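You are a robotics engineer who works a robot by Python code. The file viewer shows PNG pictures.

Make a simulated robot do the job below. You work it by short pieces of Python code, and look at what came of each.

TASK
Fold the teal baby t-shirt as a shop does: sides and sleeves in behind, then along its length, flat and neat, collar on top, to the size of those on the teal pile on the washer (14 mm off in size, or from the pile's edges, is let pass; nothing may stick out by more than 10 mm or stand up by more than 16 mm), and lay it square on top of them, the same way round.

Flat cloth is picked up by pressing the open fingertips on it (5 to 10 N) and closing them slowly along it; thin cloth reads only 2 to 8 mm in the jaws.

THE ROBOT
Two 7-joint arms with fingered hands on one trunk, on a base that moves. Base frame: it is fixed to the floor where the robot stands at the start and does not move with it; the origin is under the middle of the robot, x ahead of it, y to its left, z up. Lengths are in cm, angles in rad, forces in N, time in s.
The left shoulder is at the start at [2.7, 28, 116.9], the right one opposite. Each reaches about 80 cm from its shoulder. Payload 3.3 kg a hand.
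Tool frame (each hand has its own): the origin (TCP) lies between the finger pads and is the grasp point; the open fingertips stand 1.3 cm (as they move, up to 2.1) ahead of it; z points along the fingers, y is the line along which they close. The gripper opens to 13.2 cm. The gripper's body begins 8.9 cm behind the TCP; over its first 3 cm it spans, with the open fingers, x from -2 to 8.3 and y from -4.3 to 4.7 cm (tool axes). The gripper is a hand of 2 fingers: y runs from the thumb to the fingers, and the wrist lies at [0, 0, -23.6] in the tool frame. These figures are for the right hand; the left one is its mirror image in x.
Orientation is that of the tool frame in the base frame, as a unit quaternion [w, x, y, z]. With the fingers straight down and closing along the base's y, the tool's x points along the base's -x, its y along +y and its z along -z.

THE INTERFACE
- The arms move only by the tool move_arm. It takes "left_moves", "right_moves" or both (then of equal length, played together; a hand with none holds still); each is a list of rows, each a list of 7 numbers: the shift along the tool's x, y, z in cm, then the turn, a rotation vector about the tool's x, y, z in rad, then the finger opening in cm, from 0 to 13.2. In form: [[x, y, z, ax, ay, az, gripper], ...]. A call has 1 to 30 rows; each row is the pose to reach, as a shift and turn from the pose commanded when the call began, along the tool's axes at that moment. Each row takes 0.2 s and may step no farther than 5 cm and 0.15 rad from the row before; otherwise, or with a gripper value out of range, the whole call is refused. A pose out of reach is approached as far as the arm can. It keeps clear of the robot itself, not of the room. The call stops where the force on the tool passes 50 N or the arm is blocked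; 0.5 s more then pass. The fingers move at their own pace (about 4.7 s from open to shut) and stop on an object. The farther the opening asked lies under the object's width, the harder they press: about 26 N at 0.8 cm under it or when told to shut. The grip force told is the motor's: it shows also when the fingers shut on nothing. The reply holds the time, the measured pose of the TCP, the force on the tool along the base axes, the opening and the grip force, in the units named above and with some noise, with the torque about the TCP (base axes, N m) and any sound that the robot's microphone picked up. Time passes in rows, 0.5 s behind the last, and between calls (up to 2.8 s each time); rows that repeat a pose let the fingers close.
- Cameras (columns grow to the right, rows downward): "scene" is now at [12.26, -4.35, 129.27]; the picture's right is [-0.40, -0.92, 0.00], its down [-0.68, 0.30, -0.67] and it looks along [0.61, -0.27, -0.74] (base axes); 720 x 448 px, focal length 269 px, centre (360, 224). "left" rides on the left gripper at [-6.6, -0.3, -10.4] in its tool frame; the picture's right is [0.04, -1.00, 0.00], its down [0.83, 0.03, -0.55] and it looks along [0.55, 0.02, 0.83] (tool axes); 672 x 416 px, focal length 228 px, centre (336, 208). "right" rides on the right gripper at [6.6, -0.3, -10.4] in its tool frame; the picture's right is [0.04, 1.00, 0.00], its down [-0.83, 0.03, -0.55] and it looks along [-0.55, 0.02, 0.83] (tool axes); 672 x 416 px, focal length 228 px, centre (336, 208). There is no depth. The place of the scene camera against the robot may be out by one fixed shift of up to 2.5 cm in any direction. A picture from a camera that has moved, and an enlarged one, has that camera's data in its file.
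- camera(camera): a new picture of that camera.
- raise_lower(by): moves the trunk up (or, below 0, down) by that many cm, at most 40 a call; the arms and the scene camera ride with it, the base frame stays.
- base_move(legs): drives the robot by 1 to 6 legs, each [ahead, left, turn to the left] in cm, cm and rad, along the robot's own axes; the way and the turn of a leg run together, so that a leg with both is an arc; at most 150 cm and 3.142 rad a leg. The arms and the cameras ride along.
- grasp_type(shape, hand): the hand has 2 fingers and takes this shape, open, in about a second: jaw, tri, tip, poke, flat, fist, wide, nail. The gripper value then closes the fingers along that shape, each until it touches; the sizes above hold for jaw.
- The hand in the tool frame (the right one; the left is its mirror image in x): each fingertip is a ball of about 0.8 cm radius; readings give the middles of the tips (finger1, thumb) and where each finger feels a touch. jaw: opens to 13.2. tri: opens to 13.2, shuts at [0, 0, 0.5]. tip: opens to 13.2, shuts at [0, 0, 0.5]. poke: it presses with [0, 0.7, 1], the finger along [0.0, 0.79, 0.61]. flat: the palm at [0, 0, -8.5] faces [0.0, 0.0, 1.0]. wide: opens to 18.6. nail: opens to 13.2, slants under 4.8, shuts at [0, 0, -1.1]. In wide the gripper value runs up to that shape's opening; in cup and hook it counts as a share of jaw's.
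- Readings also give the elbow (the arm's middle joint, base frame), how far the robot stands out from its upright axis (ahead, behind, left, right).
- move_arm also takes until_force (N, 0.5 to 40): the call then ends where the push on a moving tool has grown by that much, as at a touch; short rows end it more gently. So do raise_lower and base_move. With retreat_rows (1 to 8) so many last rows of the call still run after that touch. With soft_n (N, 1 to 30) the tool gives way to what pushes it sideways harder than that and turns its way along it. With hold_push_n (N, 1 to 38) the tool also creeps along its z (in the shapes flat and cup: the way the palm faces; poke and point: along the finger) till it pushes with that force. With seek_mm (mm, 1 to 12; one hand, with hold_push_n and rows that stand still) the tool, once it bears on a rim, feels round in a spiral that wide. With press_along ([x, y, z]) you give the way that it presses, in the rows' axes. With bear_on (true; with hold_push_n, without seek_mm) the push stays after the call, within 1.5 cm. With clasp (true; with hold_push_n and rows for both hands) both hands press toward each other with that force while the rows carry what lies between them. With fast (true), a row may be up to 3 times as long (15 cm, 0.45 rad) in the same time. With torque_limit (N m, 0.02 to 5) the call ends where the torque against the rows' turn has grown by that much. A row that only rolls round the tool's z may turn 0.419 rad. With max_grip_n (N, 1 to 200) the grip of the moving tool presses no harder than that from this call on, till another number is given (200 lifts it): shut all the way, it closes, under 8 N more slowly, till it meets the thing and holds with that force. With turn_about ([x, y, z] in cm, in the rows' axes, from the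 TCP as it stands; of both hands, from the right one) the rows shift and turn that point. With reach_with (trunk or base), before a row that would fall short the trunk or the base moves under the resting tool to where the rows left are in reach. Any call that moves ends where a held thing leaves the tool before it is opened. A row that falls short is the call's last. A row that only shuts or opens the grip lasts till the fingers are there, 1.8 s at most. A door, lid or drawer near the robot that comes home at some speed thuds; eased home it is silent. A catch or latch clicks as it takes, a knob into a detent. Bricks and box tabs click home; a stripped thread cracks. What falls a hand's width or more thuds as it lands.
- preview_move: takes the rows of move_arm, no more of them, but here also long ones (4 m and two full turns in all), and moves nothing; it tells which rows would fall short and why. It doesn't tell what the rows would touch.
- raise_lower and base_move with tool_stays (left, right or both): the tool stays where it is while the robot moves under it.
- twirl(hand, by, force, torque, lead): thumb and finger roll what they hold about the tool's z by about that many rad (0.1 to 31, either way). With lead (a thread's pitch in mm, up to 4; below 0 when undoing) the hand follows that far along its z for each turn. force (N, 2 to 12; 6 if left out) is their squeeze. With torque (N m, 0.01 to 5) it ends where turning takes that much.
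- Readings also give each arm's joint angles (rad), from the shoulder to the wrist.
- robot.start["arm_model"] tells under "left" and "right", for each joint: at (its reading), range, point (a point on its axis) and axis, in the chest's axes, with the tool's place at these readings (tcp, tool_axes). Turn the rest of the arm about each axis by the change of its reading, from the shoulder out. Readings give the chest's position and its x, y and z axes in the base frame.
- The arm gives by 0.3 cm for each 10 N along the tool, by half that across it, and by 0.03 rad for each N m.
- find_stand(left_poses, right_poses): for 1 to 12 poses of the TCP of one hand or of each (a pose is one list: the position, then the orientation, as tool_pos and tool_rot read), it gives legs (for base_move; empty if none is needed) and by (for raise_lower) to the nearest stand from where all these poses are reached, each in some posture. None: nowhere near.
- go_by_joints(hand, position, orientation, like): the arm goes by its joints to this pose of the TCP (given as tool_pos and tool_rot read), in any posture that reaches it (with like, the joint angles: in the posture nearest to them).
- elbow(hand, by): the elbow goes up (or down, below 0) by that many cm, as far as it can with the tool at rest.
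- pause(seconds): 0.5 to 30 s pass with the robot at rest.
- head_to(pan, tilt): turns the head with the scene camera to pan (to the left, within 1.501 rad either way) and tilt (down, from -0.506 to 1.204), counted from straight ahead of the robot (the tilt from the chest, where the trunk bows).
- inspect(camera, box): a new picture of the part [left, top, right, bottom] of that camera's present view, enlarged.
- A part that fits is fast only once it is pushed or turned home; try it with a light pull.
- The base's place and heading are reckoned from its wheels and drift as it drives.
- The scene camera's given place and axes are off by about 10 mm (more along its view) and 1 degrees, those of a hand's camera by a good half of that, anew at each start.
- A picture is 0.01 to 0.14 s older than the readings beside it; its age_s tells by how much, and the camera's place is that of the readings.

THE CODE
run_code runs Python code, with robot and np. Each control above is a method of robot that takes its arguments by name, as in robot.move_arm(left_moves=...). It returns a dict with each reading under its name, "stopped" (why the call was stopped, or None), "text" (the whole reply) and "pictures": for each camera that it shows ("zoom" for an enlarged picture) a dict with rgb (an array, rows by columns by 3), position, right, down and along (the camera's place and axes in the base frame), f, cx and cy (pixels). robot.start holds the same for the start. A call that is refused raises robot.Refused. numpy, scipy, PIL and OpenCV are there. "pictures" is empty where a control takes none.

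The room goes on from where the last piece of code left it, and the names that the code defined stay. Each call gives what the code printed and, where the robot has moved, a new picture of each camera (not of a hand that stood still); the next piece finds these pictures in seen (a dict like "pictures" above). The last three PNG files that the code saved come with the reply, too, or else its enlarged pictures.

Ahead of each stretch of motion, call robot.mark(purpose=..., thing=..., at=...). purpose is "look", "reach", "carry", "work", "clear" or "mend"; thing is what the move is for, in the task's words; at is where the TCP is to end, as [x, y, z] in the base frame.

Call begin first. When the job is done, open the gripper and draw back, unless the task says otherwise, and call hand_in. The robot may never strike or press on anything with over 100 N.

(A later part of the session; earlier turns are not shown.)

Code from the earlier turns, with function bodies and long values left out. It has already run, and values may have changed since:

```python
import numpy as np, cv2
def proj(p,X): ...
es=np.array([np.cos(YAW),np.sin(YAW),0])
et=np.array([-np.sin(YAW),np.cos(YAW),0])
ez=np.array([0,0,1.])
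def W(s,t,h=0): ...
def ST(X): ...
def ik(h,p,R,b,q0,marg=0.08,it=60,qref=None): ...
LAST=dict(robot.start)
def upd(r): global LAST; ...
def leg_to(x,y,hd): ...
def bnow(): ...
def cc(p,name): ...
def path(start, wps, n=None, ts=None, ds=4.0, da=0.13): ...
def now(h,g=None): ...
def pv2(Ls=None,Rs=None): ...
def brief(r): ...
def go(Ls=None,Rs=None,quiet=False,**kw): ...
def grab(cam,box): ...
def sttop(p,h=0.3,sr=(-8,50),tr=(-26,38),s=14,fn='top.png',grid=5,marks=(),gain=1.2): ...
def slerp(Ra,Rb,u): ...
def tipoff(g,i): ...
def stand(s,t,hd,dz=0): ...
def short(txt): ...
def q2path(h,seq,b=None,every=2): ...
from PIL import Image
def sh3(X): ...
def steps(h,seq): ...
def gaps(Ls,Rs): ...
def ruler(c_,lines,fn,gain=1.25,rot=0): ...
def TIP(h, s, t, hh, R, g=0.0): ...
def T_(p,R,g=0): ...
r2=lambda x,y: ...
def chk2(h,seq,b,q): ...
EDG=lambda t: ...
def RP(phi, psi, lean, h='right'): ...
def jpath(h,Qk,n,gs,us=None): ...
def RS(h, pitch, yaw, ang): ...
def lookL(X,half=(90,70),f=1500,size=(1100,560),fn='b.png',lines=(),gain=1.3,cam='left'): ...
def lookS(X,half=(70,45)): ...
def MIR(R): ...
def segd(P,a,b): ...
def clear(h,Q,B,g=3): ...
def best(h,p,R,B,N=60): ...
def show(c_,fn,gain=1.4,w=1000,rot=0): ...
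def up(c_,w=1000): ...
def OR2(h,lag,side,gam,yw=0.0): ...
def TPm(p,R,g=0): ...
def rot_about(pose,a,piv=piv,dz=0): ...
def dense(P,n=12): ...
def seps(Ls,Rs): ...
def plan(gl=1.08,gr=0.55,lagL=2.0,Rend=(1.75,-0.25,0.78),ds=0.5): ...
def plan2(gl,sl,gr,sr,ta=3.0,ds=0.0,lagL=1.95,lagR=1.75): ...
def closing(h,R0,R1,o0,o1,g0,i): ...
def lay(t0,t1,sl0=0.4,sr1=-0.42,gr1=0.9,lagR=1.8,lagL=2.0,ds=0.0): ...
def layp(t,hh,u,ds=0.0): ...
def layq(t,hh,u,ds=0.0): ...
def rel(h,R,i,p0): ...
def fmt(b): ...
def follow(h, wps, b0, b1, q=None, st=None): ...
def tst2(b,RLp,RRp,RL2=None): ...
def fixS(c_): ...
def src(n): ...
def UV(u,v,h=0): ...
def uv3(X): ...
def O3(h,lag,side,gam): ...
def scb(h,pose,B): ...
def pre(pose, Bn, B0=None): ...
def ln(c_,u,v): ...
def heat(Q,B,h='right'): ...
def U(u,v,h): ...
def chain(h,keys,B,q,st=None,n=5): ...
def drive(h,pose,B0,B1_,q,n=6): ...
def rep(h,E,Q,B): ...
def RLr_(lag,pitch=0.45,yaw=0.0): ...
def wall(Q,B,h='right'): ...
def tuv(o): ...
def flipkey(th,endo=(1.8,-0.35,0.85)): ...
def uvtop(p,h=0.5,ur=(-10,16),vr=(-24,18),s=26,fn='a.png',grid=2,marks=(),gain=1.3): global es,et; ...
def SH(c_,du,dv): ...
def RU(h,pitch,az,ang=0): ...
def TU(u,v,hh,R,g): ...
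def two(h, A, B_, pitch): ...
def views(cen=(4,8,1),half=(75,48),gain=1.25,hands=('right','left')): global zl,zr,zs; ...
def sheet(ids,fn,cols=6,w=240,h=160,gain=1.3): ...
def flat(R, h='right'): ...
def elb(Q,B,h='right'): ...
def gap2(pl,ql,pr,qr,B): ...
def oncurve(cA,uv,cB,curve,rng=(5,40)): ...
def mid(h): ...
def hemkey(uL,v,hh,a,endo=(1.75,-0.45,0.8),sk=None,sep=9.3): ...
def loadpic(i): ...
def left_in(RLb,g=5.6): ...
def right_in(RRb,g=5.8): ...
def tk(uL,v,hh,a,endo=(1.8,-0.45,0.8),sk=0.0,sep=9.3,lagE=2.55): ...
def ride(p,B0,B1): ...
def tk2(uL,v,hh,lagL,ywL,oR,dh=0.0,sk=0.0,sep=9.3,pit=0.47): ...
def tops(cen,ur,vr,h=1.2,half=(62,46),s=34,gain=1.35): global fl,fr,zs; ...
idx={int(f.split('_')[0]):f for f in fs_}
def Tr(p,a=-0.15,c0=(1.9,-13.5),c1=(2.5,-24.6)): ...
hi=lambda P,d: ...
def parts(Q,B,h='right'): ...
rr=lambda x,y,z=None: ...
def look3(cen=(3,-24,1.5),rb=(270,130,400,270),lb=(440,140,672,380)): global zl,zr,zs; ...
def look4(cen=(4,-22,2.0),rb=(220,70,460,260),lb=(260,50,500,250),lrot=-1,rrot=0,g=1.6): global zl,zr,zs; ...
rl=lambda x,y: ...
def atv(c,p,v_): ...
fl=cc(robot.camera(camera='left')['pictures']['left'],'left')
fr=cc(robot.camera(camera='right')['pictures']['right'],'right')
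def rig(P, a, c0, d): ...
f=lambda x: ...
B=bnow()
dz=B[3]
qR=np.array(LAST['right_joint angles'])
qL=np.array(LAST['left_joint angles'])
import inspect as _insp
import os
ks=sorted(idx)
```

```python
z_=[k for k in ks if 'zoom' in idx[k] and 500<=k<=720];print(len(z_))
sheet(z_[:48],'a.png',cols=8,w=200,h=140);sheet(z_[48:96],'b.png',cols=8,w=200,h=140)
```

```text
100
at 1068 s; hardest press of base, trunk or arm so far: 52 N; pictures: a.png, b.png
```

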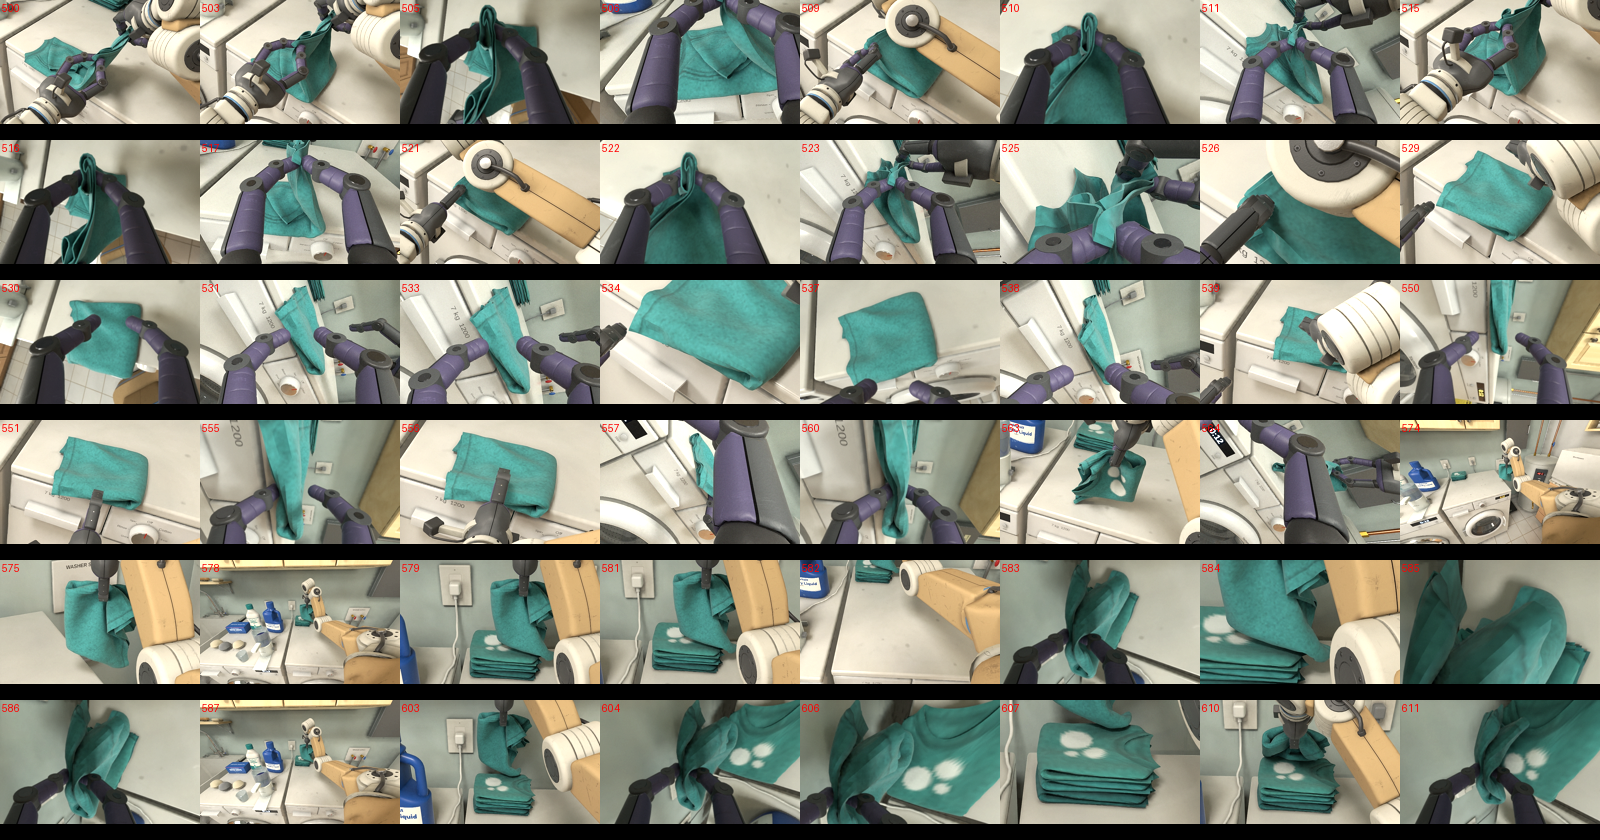

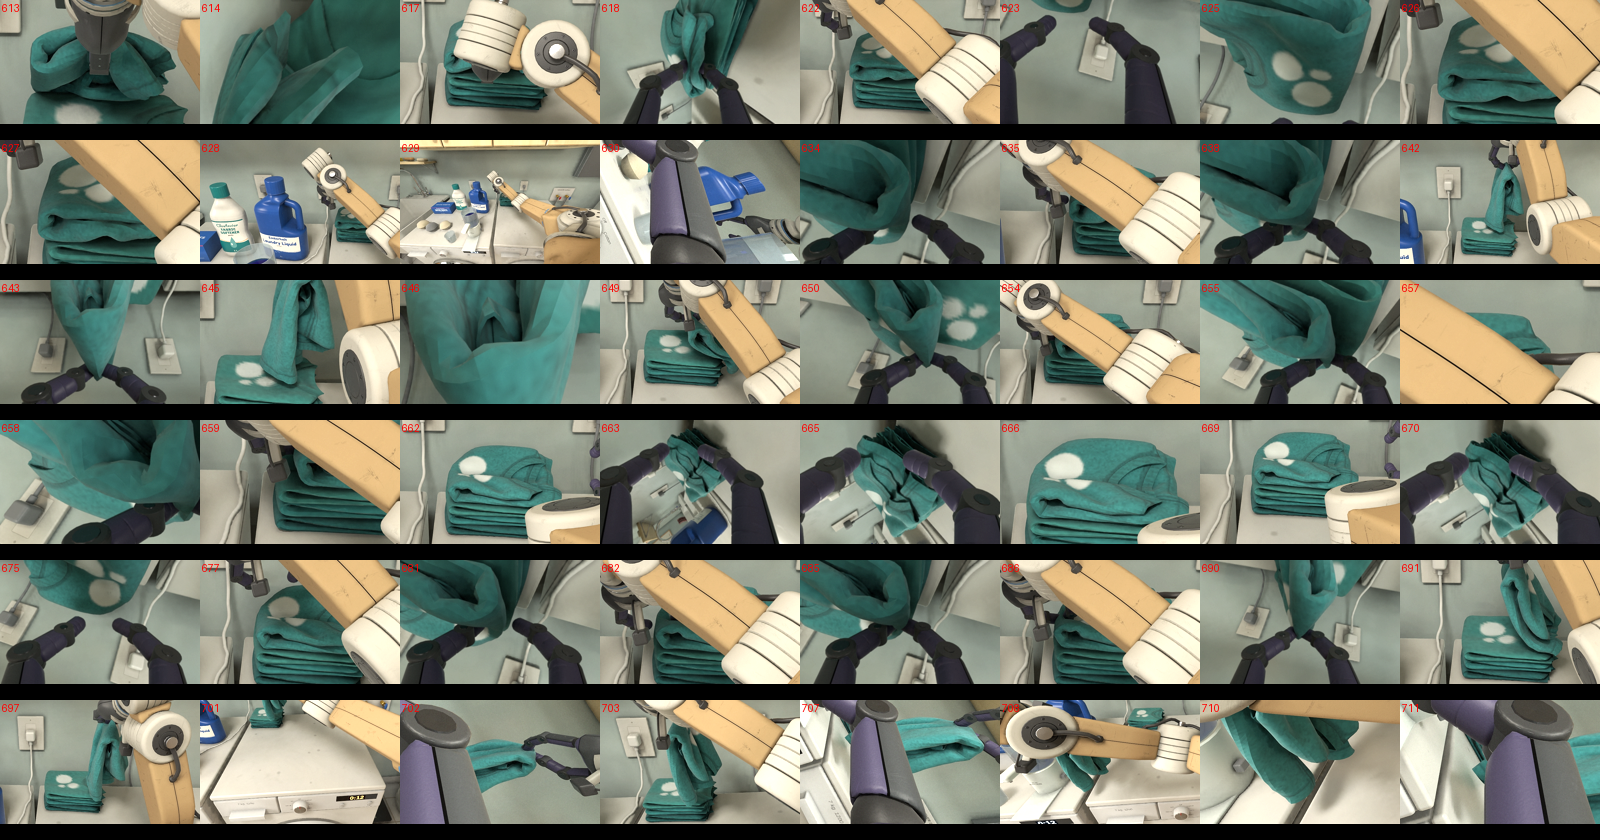

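```python
print(sh3(fr['position']),uv3(fr['position']),uv3(fl['position']))
p=proj(fr,W(*U(18,-8,1)));print(p)
zr=up(grab('right',[int(p[0]-130),int(max(0,p[1]-70)),int(p[0]+130),int(p[1]+70)]),1300);ruler(zr,[],'r.png',1.7)
zs=up(SH(lookS(W(*U(6,-8,1.5)),half=(36,22)),0.15,-0.8),1300);ruler(zs,[],'s.png',1.5)
p=proj(fl,W(*U(5,-7,2)));print(p)
zl=up(grab('left',[int(p[0]-130),int(max(0,p[1]-100)),int(min(672,p[0]+130)),int(p[1]+100)]),1100);ruler(zl,[],'l.png',1.5)
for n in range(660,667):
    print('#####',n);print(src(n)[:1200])
```

```text
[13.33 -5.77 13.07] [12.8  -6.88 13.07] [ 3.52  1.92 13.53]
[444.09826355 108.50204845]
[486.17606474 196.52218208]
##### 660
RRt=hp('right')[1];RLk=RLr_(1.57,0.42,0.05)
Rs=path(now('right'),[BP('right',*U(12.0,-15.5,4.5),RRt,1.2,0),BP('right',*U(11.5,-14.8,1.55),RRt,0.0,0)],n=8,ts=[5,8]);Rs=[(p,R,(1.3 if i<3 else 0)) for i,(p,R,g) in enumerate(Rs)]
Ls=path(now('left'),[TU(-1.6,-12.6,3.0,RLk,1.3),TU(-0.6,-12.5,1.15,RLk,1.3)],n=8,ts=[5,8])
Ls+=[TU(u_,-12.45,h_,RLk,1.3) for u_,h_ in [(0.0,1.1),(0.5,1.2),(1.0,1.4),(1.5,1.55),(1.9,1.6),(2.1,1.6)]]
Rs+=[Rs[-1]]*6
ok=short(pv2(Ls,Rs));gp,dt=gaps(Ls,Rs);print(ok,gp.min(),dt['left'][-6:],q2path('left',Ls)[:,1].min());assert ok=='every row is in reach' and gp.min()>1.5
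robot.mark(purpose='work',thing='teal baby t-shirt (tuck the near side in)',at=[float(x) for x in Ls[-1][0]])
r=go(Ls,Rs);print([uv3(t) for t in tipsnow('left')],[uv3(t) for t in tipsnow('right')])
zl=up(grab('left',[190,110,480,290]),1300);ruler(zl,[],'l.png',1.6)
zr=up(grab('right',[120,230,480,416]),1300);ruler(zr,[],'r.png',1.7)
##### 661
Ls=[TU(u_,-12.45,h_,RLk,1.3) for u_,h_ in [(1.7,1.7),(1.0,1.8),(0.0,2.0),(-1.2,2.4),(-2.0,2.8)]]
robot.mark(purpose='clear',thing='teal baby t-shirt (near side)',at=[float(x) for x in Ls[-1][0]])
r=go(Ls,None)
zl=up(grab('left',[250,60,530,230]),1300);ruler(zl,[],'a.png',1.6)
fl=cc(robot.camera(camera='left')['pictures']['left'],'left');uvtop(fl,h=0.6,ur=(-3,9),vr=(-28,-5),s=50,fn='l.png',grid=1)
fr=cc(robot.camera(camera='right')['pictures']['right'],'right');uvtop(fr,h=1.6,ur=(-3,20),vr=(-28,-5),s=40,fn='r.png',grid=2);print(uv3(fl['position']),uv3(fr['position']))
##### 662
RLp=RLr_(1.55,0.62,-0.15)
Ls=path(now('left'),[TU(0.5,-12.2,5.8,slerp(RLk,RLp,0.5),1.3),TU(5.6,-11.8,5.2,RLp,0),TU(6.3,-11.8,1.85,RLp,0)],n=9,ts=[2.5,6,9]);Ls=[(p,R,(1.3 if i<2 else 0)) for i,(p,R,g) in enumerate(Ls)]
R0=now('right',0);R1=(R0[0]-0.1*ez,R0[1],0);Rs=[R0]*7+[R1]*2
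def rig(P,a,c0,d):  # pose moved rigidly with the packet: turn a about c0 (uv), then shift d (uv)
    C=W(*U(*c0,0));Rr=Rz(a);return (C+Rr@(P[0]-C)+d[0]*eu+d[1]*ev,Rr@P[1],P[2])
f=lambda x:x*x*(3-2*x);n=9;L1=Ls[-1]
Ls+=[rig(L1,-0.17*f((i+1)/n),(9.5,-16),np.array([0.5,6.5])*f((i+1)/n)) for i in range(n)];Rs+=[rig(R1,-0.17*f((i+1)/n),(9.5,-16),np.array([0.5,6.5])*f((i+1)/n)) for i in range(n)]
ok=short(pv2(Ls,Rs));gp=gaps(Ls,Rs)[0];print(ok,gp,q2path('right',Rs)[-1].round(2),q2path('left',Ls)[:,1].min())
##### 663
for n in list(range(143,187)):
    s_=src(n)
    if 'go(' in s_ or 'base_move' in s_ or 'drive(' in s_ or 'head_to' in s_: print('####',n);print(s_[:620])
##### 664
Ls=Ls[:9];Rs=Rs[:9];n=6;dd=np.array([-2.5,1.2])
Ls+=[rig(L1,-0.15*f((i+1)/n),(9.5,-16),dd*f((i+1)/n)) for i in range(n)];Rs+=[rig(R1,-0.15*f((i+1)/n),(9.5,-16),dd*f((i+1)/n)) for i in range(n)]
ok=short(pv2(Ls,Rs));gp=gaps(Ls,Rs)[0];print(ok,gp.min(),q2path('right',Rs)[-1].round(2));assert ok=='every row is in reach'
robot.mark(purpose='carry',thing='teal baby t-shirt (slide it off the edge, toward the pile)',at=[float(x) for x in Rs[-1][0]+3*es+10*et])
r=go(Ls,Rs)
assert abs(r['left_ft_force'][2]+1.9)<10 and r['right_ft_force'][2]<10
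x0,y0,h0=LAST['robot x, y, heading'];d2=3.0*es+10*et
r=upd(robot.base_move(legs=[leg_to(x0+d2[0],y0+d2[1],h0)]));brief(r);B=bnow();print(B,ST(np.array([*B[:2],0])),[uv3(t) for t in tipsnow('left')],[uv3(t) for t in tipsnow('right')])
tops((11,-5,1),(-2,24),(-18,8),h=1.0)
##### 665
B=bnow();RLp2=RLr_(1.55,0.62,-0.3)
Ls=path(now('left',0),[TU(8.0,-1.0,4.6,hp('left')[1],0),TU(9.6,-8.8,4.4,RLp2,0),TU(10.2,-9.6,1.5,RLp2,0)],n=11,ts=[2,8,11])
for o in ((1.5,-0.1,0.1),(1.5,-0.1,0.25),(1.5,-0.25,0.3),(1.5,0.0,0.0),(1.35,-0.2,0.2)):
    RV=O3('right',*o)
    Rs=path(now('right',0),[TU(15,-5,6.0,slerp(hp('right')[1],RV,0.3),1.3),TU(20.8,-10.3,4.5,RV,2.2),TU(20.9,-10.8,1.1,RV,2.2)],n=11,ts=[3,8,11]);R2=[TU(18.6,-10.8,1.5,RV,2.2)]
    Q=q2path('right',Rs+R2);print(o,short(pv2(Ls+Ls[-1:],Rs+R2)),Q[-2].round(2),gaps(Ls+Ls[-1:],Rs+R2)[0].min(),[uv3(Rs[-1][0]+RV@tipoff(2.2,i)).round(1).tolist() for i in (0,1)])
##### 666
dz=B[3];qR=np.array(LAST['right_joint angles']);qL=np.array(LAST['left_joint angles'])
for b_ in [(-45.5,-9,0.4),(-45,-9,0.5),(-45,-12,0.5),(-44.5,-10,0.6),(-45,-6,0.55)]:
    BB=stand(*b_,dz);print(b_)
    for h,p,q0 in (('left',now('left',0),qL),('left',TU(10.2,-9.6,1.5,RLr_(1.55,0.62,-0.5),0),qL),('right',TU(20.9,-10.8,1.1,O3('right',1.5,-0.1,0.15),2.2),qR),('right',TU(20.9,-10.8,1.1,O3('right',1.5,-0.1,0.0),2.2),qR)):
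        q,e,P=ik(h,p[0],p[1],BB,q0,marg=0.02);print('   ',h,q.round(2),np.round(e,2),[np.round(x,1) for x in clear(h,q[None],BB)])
at 1068 s; hardest press of base, trunk or arm so far: 52 N; pictures: r.png, s.png, l.png
```

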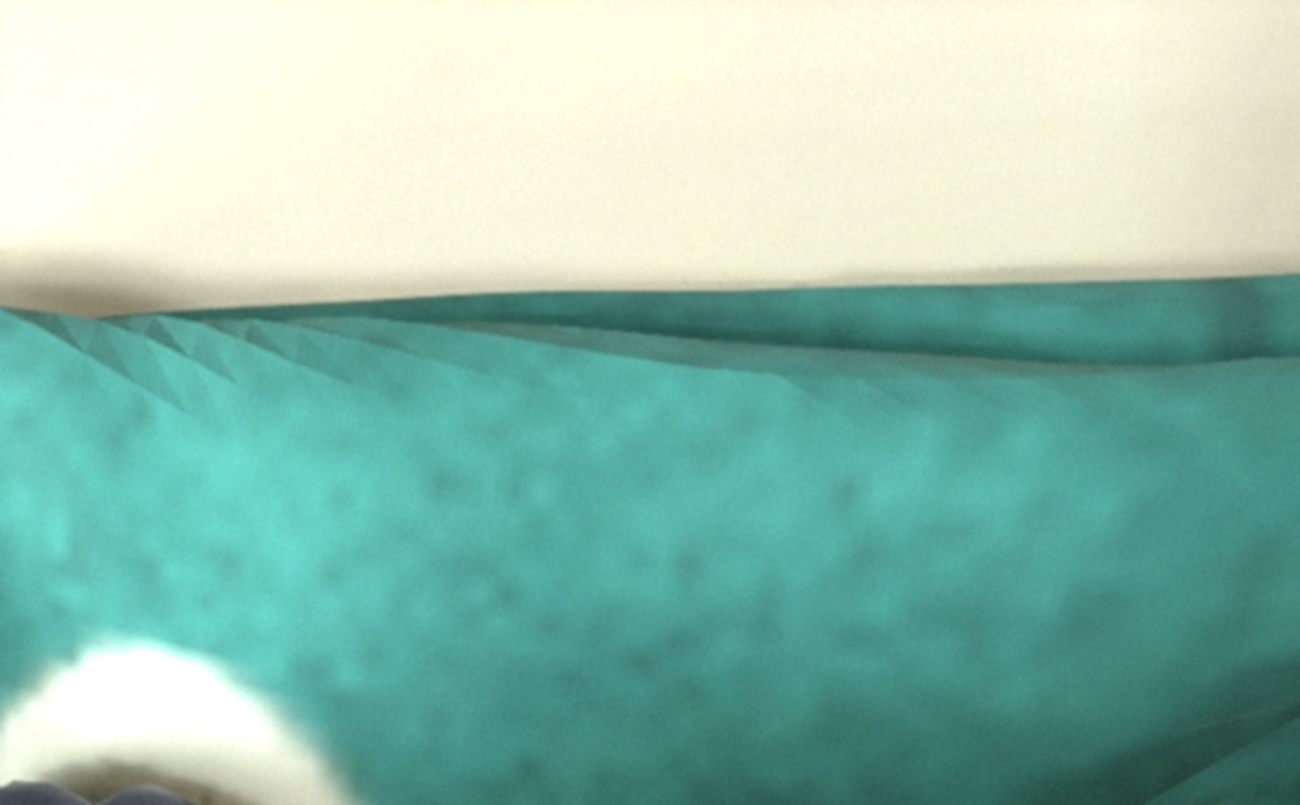

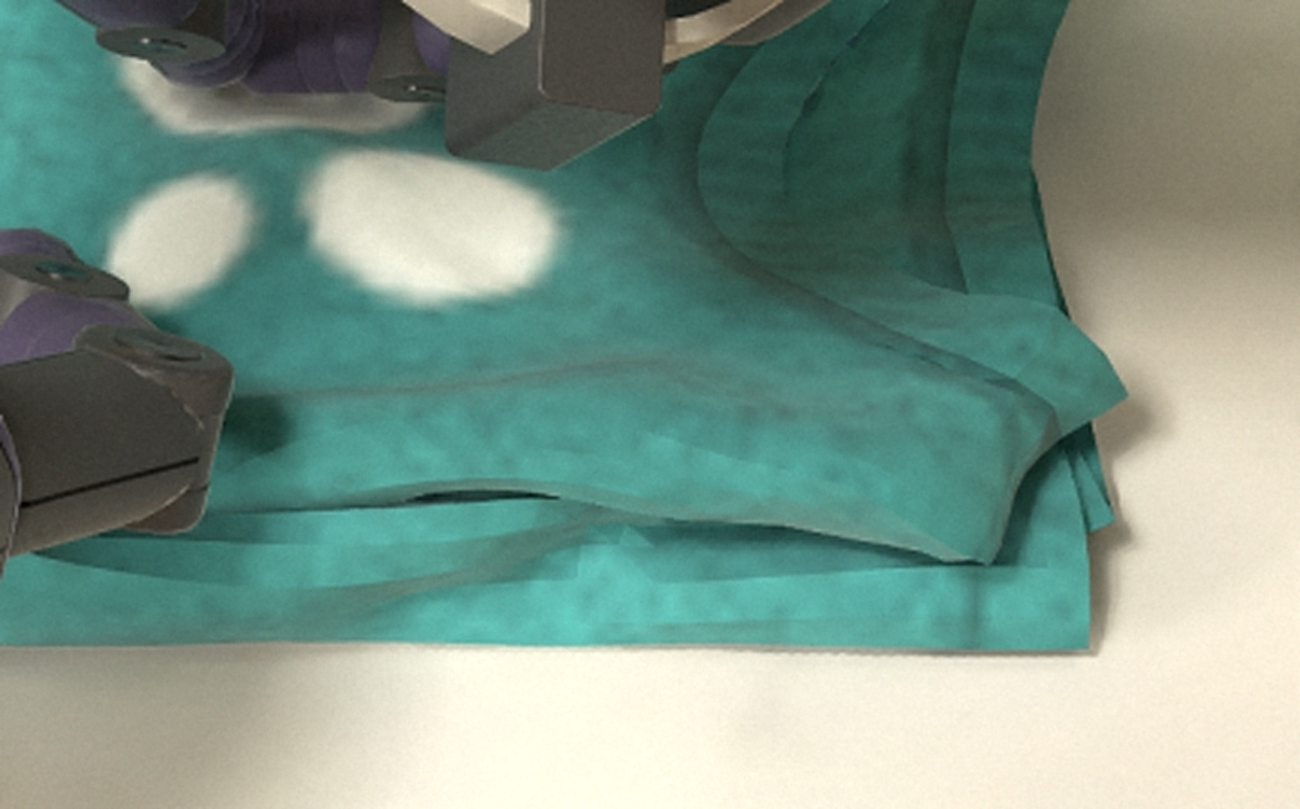

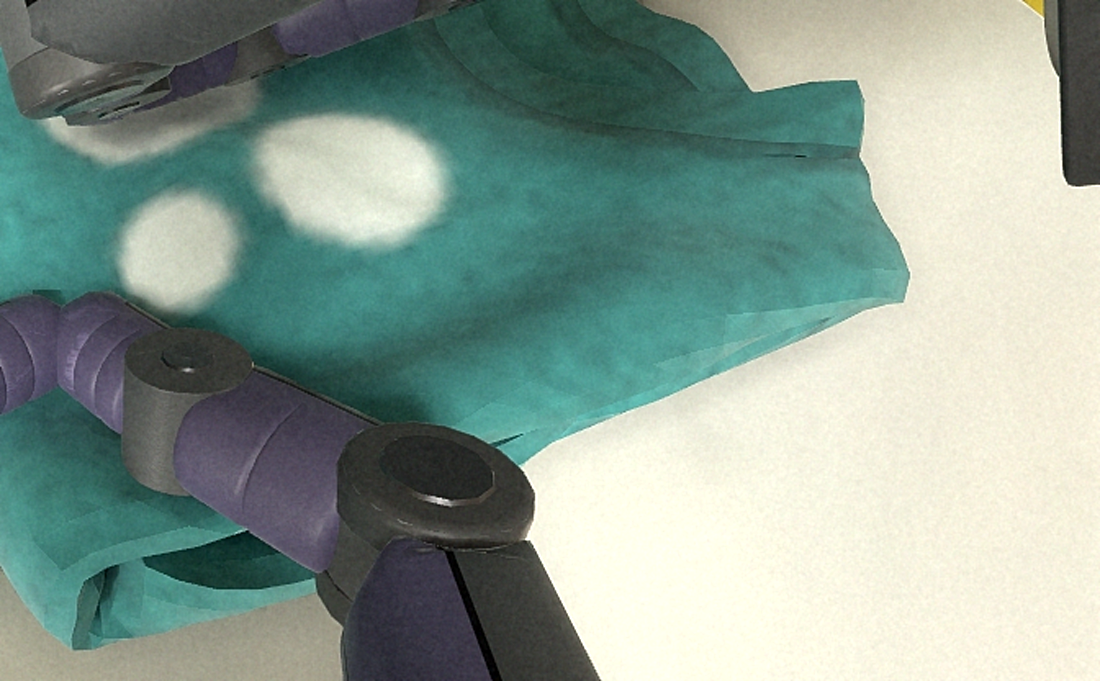

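```python
B=bnow();f=lambda x:x*x*(3-2*x)
L1=now('left',0);R1=now('right',0);n=7;dd=np.array([-6.0,0.5]);c0=(11,-6)
Ls=[rig(L1,-0.085*f((i+1)/n),c0,dd*f((i+1)/n)) for i in range(n)];Rs=[rig(R1,-0.085*f((i+1)/n),c0,dd*f((i+1)/n)) for i in range(n)]
PC=np.array(U(c0[0]+dd[0],c0[1]+dd[1],0))[:2];print(PC)
def PK(a,b,h): return (PC[0]+a,PC[1]+b,h)
RLp2=RLr_(1.55,0.62,-0.3)
Ls+=path(Ls[-1],[(Ls[-1][0]+2.8*ez-0.3*et,Ls[-1][1],0),TIP('left',*PK(-0.8,-3.0,4.5),RLp2),TIP('left',*PK(-0.4,-3.7,1.55),RLp2)],n=11,ts=[2,8,11])
for o in ((1.57,-0.1,0.1),(1.57,-0.1,0.2),(1.57,0.0,0.1),(1.57,0.0,0.2)):
    RV=OR2('right',*o,0.0);g=3.4
    R2=Rs+path(Rs[-1],[(Rs[-1][0]+3*ez+0.5*es,slerp(Rs[-1][1],RV,0.15),1.3),T_(PK(9.3,-3.3,4.6),RV,g),T_(PK(9.9,-3.7,1.6),RV,g)],n=11,ts=[2,8,11]);R3=[T_(PK(7.6,-3.7,2.0),RV,g)]
    Q=q2path('right',R2+R3);print(o,short(pv2(Ls+Ls[-1:],R2+R3)),Q[-2].round(2),gaps(Ls+Ls[-1:],R2+R3)[0].min(),[(sh3(R2[-1][0]+RV@tipoff(g,i))-[*PC,0]).round(1).tolist() for i in (0,1)],wall(Q,B).min())
QL=q2path('left',Ls);print(QL[-1].round(2),QL[:,1].min(),[np.round(x.min(),1) for x in clear(h='left',Q=QL,B=B)],gaps(Ls,R2)[1])
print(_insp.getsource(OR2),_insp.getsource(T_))
```

```text
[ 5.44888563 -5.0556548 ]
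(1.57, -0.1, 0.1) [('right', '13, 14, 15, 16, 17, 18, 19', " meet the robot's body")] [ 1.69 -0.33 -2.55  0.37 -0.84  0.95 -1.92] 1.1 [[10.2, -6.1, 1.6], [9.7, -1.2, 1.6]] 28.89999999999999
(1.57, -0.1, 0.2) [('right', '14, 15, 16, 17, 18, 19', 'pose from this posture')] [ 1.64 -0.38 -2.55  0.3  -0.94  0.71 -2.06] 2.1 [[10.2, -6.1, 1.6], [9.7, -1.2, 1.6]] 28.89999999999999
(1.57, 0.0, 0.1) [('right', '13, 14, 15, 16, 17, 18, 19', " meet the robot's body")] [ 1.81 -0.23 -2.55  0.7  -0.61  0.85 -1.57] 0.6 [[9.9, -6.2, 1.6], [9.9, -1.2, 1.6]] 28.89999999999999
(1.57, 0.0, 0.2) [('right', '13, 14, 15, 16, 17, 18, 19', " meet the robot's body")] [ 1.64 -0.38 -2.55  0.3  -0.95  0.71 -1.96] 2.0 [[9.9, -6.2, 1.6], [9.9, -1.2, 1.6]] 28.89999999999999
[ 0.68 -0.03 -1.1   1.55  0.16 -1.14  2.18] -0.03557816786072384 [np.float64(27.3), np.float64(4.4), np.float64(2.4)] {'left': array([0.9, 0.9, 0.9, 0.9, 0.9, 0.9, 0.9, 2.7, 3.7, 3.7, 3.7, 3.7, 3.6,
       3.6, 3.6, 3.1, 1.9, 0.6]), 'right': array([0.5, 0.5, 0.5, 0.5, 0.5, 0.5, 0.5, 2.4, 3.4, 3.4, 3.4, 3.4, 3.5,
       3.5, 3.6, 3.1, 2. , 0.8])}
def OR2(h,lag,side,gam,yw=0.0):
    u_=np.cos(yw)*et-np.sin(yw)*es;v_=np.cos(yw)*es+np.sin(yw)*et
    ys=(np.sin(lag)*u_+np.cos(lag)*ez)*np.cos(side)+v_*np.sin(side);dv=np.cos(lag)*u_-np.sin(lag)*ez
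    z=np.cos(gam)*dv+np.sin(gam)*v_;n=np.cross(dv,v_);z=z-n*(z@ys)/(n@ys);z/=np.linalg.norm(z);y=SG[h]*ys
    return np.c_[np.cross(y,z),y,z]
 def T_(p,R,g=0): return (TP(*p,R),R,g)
at 1068 s; hardest press of base, trunk or arm so far: 52 N; pictures: scene
```

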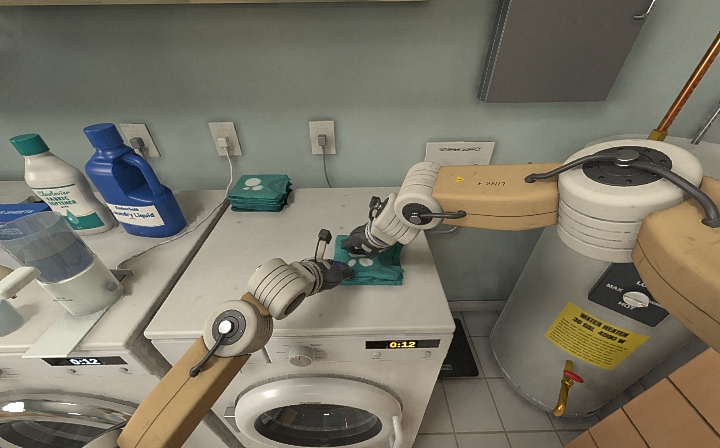

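```python
dz=B[3];qR=np.array(LAST['right_joint angles']);qL=np.array(LAST['left_joint angles'])
for pull in (0,3,6):
  PC=np.array(U(11-pull,-6,0))[:2]
  for b_ in [(-44,-9,0.229),(-44,-9,0.35),(-44,-9,0.45),(-44,-13,0.45),(-44,-13,0.55)]:
    BB=stand(*b_,dz);o=[]
    for h,p,q0 in (('left',TIP('left',*PK(-0.4,-3.7,1.55),RLr_(1.55,0.62,-0.3)),qL),('right',T_(PK(9.9,-3.7,1.1),OR2('right',1.57,0,0.2,0),3.4),qR),('right',T_(PK(9.9,-3.7,1.1),OR2('right',1.57,0,0.35,0),3.4),qR)):
        q,e,P=ik(h,p[0],p[1],BB,q0,marg=0.02);o.append('%s e%.1f'%(q.round(1).tolist(),e))
    print(pull,b_,*o)
```

```text
0 (-44, -9, 0.229) [0.7, -0.1, -0.9, 1.4, 0.2, -1.0, 2.0] e0.0 [1.8, -0.2, -2.5, 0.7, -0.6, 0.7, -1.6] e11.9 [1.6, -0.4, -2.5, 0.3, -0.9, 0.5, -1.9] e4.3
0 (-44, -9, 0.35) [0.7, -0.3, -0.9, 1.2, 0.1, -1.0, 2.0] e0.0 [1.8, -0.1, -2.5, 0.7, -0.7, 0.7, -1.7] e6.9 [1.6, -0.3, -2.5, 0.3, -1.0, 0.6, -2.0] e3.6
0 (-44, -9, 0.45) [0.7, -0.4, -1.0, 1.1, 0.0, -0.9, 2.0] e0.0 [1.6, -0.2, -2.5, 0.3, -1.0, 0.8, -2.1] e5.6 [1.7, 0.0, -2.1, 0.6, -1.1, 0.2, -2.0] e0.0
0 (-44, -13, 0.45) [0.7, -0.3, -0.9, 1.2, -0.1, -0.9, 2.0] e0.0 [1.6, -0.2, -2.5, 0.3, -1.0, 0.8, -1.9] e5.3 [1.6, -0.2, -2.5, 0.4, -1.0, 0.6, -1.9] e0.3
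0 (-44, -13, 0.55) [0.8, -0.4, -0.9, 1.0, -0.1, -0.8, 2.1] e0.0 [1.7, -0.1, -2.5, 0.3, -1.0, 0.7, -2.0] e0.7 [1.7, 0.1, -2.1, 0.7, -1.1, 0.1, -2.0] e0.0
3 (-44, -9, 0.229) [0.6, -0.1, -1.0, 1.5, 0.3, -1.1, 2.0] e0.0 [1.8, -0.2, -2.5, 0.8, -0.7, 0.7, -1.6] e7.2 [1.6, -0.4, -2.5, 0.3, -0.9, 0.6, -1.9] e1.5
3 (-44, -9, 0.35) [0.6, -0.2, -1.0, 1.4, 0.1, -1.0, 2.0] e0.0 [1.6, -0.3, -2.5, 0.3, -1.0, 0.8, -2.0] e5.0 [1.7, -0.1, -2.1, 0.6, -1.1, 0.2, -2.0] e0.0
3 (-44, -9, 0.45) [0.7, -0.3, -1.0, 1.2, 0.1, -1.0, 2.0] e0.0 [1.7, -0.0, -2.2, 0.5, -1.2, 0.4, -2.1] e0.0 [1.7, 0.1, -2.0, 1.0, -1.1, 0.0, -1.9] e0.0
3 (-44, -13, 0.45) [0.6, -0.2, -0.9, 1.4, -0.0, -1.0, 2.0] e0.0 [1.6, -0.2, -2.5, 0.3, -1.0, 0.7, -1.9] e1.0 [1.7, -0.1, -2.1, 0.7, -1.1, 0.1, -2.0] e0.0
3 (-44, -13, 0.55) [0.6, -0.3, -0.9, 1.2, -0.1, -0.9, 1.9] e0.0 [1.7, 0.0, -2.1, 0.6, -1.2, 0.3, -2.0] e0.0 [1.7, 0.2, -2.0, 1.0, -1.2, 0.0, -1.8] e0.0
6 (-44, -9, 0.229) [0.6, -0.0, -1.2, 1.6, 0.4, -1.2, 2.0] e0.0 [1.6, -0.4, -2.5, 0.3, -1.0, 0.7, -2.0] e2.0 [1.7, -0.3, -2.2, 0.5, -1.1, 0.3, -2.1] e0.0
6 (-44, -9, 0.35) [0.6, -0.2, -1.1, 1.5, 0.2, -1.1, 2.0] e0.0 [1.7, -0.2, -2.2, 0.5, -1.2, 0.5, -2.1] e0.0 [1.7, 0.0, -2.0, 1.0, -1.1, 0.0, -1.9] e0.0
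6 (-44, -9, 0.45) [0.6, -0.3, -1.1, 1.4, 0.2, -1.0, 2.0] e0.0 [1.8, 0.1, -2.1, 0.9, -1.2, 0.2, -1.9] e0.0 [1.8, 0.2, -2.0, 1.2, -1.2, -0.1, -1.8] e0.0
6 (-44, -13, 0.45) [0.6, -0.2, -1.0, 1.5, 0.1, -1.1, 2.0] e0.0 [1.7, -0.1, -2.1, 0.6, -1.2, 0.4, -2.0] e0.0 [1.7, 0.0, -2.0, 1.0, -1.2, 0.0, -1.8] e0.0
6 (-44, -13, 0.55) [0.6, -0.3, -1.0, 1.4, -0.0, -1.0, 1.9] e0.0 [1.8, 0.2, -2.0, 1.0, -1.2, 0.2, -1.8] e0.0 [1.8, 0.2, -2.0, 1.2, -1.2, -0.1, -1.7] e0.0
at 1068 s; hardest press of base, trunk or arm so far: 52 N; pictures: none, as the robot has not moved
```

```python
dd=np.array([-6.0,-0.5]);PC=np.array(U(11+dd[0],-6+dd[1],0))[:2];n=7
Ls=[rig(L1,-0.085*f((i+1)/n),c0,dd*f((i+1)/n)) for i in range(n)];Rs=[rig(R1,-0.085*f((i+1)/n),c0,dd*f((i+1)/n)) for i in range(n)]
print(short(pv2(Ls,Rs)),PC)
qa=q2path('left',Ls)[-1];qb=q2path('right',Rs)[-1]
for b_ in [(-44,-13,0.45),(-44,-11,0.42),(-44,-10,0.38)]:
    BB=stand(*b_,dz);E,Q=drive('left',Ls[-1],B,BB,qa);E2,Q2=drive('right',Rs[-1],B,BB,qb)
    print(b_,leg_to(*BB[:3]),E.max().round(2),Q[-1].round(2),[np.round(x,1) for x in clear('left',Q[-1:],BB)],E2.max().round(2),Q2[-1].round(2),wall(Q2[-1:],BB))
    for gm in (0.12,0.2,0.28):
        p=T_(PK(9.9,-3.7,1.1),OR2('right',1.57,0,gm,0),3.4);q,e,P=ik('right',p[0],p[1],BB,Q2[-1],marg=0.02);print('   ',gm,q.round(2),round(e,2))
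    p=TIP('left',*PK(-0.4,-3.7,1.55),RLr_(1.55,0.62,-0.3));q,e,P=ik('left',p[0],p[1],BB,Q[-1],marg=0.02);print('    L',q.round(2),[np.round(x,1) for x in clear('left',q[None],BB)])
```

```text
every row is in reach [ 5.53378331 -6.05204447]
(-44, -13, 0.45) [1.6343873949954626, -4.587372014801524, 0.221] 0.0 [ 0.38 -0.09 -0.5   1.74 -0.54 -1.08  1.97] [array([31.4]), array([4.7]), array([1.3])] 0.0 [ 1.7   0.22 -1.92  1.72 -1.04 -0.59 -1.35] [26.3]
    0.12 [ 1.67 -0.21 -2.5   0.38 -1.11  0.78 -1.98] 0.03
    0.2 [ 1.72 -0.07 -2.13  0.64 -1.21  0.34 -1.99] 0.03
    0.28 [ 1.74  0.02 -2.05  0.87 -1.19  0.14 -1.87] 0.02
    L [ 0.55 -0.2  -0.99  1.49  0.09 -1.05  1.91] [array([35.7]), array([4.4]), array([0.1])]
(-44, -11, 0.42) [2.177289863460245, -2.614120517097615, 0.19099999999999998] 0.03 [ 0.38 -0.07 -0.59  1.77 -0.42 -1.09  1.96] [array([31.4]), array([4.7]), array([1.6])] 0.0 [ 1.71  0.25 -1.93  1.76 -1.02 -0.59 -1.38] [28.]
    0.12 [ 1.68 -0.19 -2.44  0.4  -1.14  0.73 -2.04] 0.03
    0.2 [ 1.73 -0.04 -2.12  0.7  -1.19  0.32 -1.99] 0.02
    0.28 [ 1.75  0.04 -2.05  0.92 -1.18  0.13 -1.88] 0.02
    L [ 0.58 -0.21 -1.06  1.47  0.16 -1.06  1.94] [array([33.6]), array([4.4]), array([0.1])]
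(-44, -10, 0.38) [2.4458111215620977, -1.591655272565932, 0.151] 0.02 [ 0.37 -0.03 -0.63  1.8  -0.35 -1.11  1.96] [array([31.4]), array([4.7]), array([2.])] 0.0 [ 1.71  0.24 -1.93  1.74 -0.99 -0.58 -1.43] [28.4]
    0.12 [ 1.7  -0.21 -2.55  0.45 -1.02  0.8  -1.94] 0.09
    0.2 [ 1.71 -0.11 -2.17  0.6  -1.18  0.39 -2.04] 0.01
    0.28 [ 1.74 -0.   -2.07  0.86 -1.16  0.16 -1.93] 0.03
    L [ 0.59 -0.19 -1.09  1.49  0.22 -1.09  1.96] [array([32.1]), array([4.4]), array([0.5])]
at 1068 s; hardest press of base, trunk or arm so far: 52 N; pictures: scene
```

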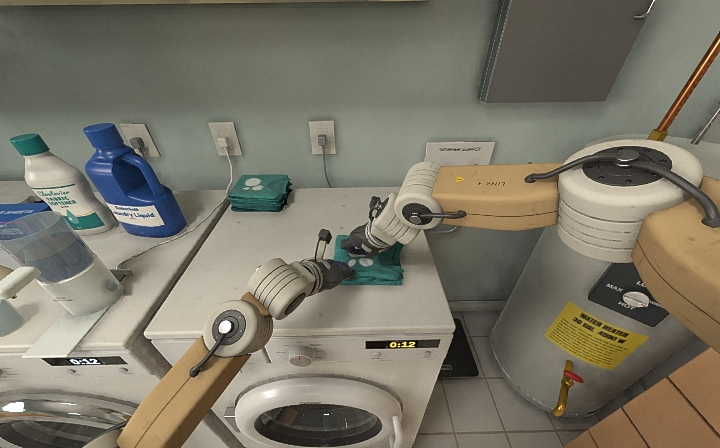

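```python
robot.mark(purpose='work',thing='teal baby t-shirt (square it and bring its far side in reach)',at=[float(x) for x in Rs[-1][0]])
r=go(Ls,Rs)
BB=stand(-44,-11,0.42,dz)
r=upd(robot.base_move(legs=[leg_to(*BB[:3])],tool_stays='both'));brief(r);B=bnow();print(B,ST(np.array([*B[:2],0])))
def tops2(cen,sr,tr,h=1.2,half=(62,46),s=34,gain=1.35,sh=(0.15,-0.8),hands=('right','left')):
    global zs,fl,fr
    zs=SH(lookS(W(*cen),half=half),*sh);Image.fromarray(np.clip(up(zs,1200)['rgb']*gain,0,255).astype('u1')).save('s.png')
    if 'right' in hands: fr=cc(robot.camera(camera='right')['pictures']['right'],'right');sttop(fr,h=h,sr=sr,tr=tr,s=s,fn='r.png',grid=2,gain=gain);print('camR',sh3(fr['position']))
    if 'left' in hands: fl=cc(robot.camera(camera='left')['pictures']['left'],'left');sttop(fl,h=h,sr=sr,tr=tr,s=s,fn='l.png',grid=2,gain=gain);print('camL',sh3(fl['position']))
tops2((*PC,1),(-6,18),(-20,6),h=0.7)
```

```text
t=1071.0 stopped=None
L st=[ 2.42 -0.02] h=2.10 F=[2.0, 0.8, -1.6] w=0.00 g=17.8 q=[0.36, 0.03, -0.56, 1.86, -0.27, -1.15, 1.96] tips=[[0.0, 0.59, 0.46], [0.05, -0.51, 0.4]]
R st=[ 7.19 -3.46] h=2.10 F=[0.1, 0.0, 1.2] w=0.00 g=18.0 q=[1.69, 0.09, -1.93, 1.45, -0.84, -0.42, -1.7] tips=[[-0.03, 0.49, 0.46], [-0.01, -0.58, 0.46]]
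left joints allow a turn about the tool's z of: [6.283, -0.524]
right joints allow a turn about the tool's z of: [6.283, -1.745]
hardest press of base, trunk or arm so far: 52 N
stops so far: 3
t=1073.2 stopped=None
L st=[ 2.52 -0.11] h=2.01 F=[2.1, 0.3, -0.8] w=0.00 g=17.4 q=[0.37, -0.09, -0.55, 1.77, -0.45, -1.11, 1.95] tips=[[0.0, 0.59, 0.46], [0.05, -0.51, 0.4]]
R st=[ 7.25 -3.63] h=2.13 F=[-0.1, 0.4, 1.2] w=0.00 g=18.4 q=[1.72, 0.24, -1.92, 1.76, -1.04, -0.58, -1.37] tips=[[-0.03, 0.49, 0.46], [-0.01, -0.58, 0.46]]
hardest press of base, trunk or arm so far: 52 N
stops so far: 3
(2.34, -32.11, 0.425, 0.2599999999999909) [-44.11037979 -11.32100348]
camR [ 7.4  -7.03 13.12]
camL [-1.78  1.71 13.46]
at 1073 s; hardest press of base, trunk or arm so far: 52 N; pictures: scene, right, left, s.png, r.png, l.png
```

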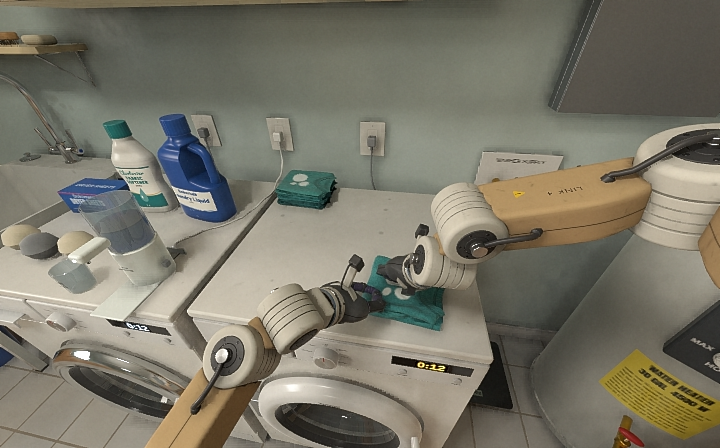

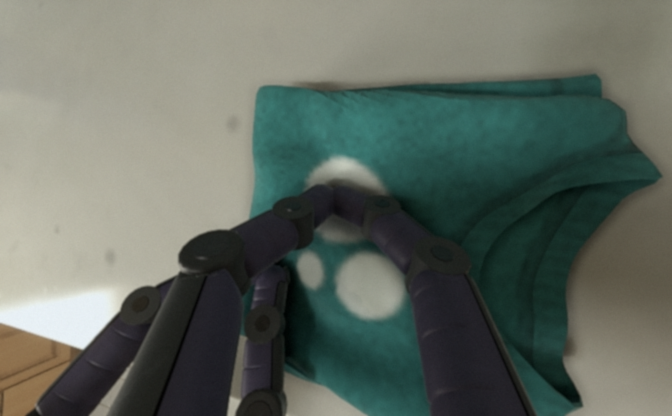

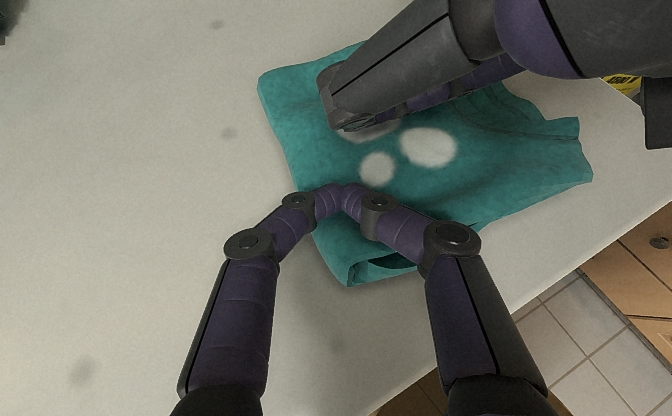

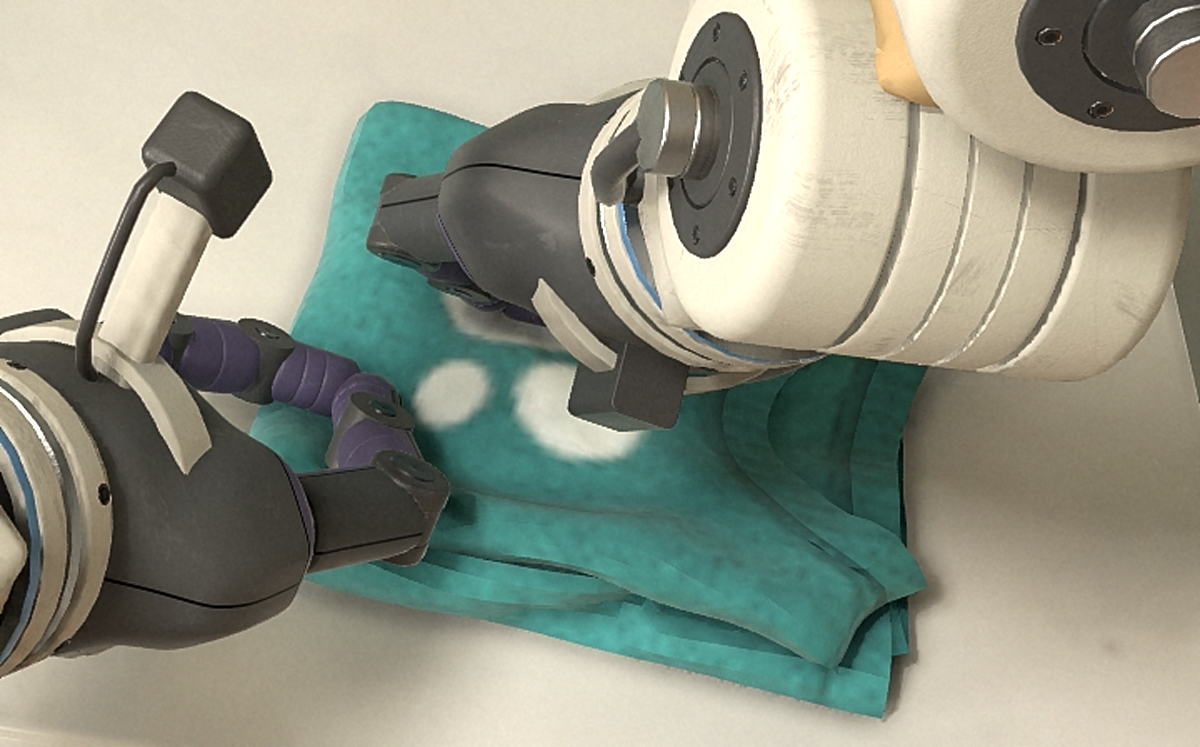

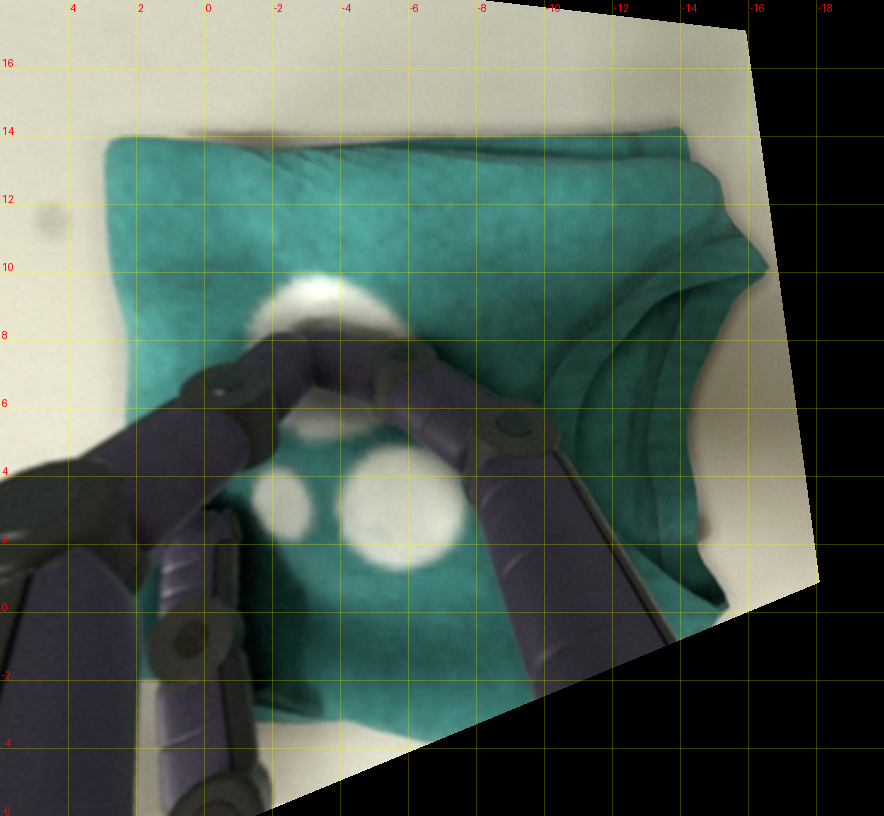

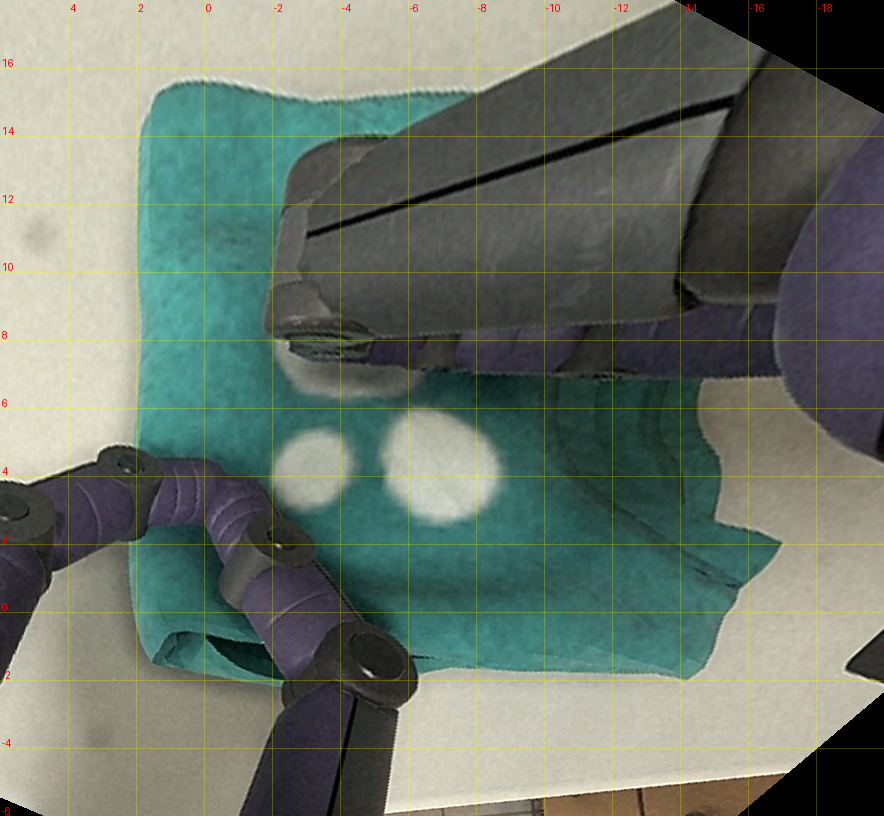

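```python
L0=now('left',0);R0=now('right',0);RLp2=RLr_(1.55,0.62,-0.3);RV=OR2('right',1.57,0,0.22,0);g=3.4
Ls=path(L0,[(L0[0]+2.8*ez-0.3*et,L0[1],0),TIP('left',4.6,-8.9,4.6,RLp2),TIP('left',5.0,-9.6,1.55,RLp2)],n=12,ts=[2.5,8.5,12])
Rs=path(R0,[(R0[0]+3*ez+0.6*es,slerp(R0[1],RV,0.15),1.3),T_((14.8,-9.3,4.6),RV,g),T_((15.5,-9.7,1.15),RV,g)],n=12,ts=[2.5,8.5,12]);Rs=[(p,R,0 if i<1 else max(1.3,g_)) for i,(p,R,g_) in enumerate(Rs)]
ok=short(pv2(Ls,Rs));gp,dt=gaps(Ls,Rs);print(ok,gp,q2path('right',Rs)[-1].round(2),q2path('left',Ls)[:,1].min(),steps('right',Rs),steps('left',Ls),[sh3(Rs[-1][0]+RV@tipoff(g,i)) for i in (0,1)])
```

```text
every row is in reach [2.4 2.3 2.  2.  2.3 3.  4.  5.1 5.6 5.7 5.7 5.6] [ 1.72 -0.03 -2.09  0.72 -1.2   0.27 -1.99] -0.17322766535412654 (np.float64(2.04), np.float64(0.068)) (np.float64(2.0), np.float64(0.013)) [array([ 15.51, -12.15,   1.12]), array([15.51, -7.15,  1.12])]
at 1073 s; hardest press of base, trunk or arm so far: 52 N; pictures: scene
```

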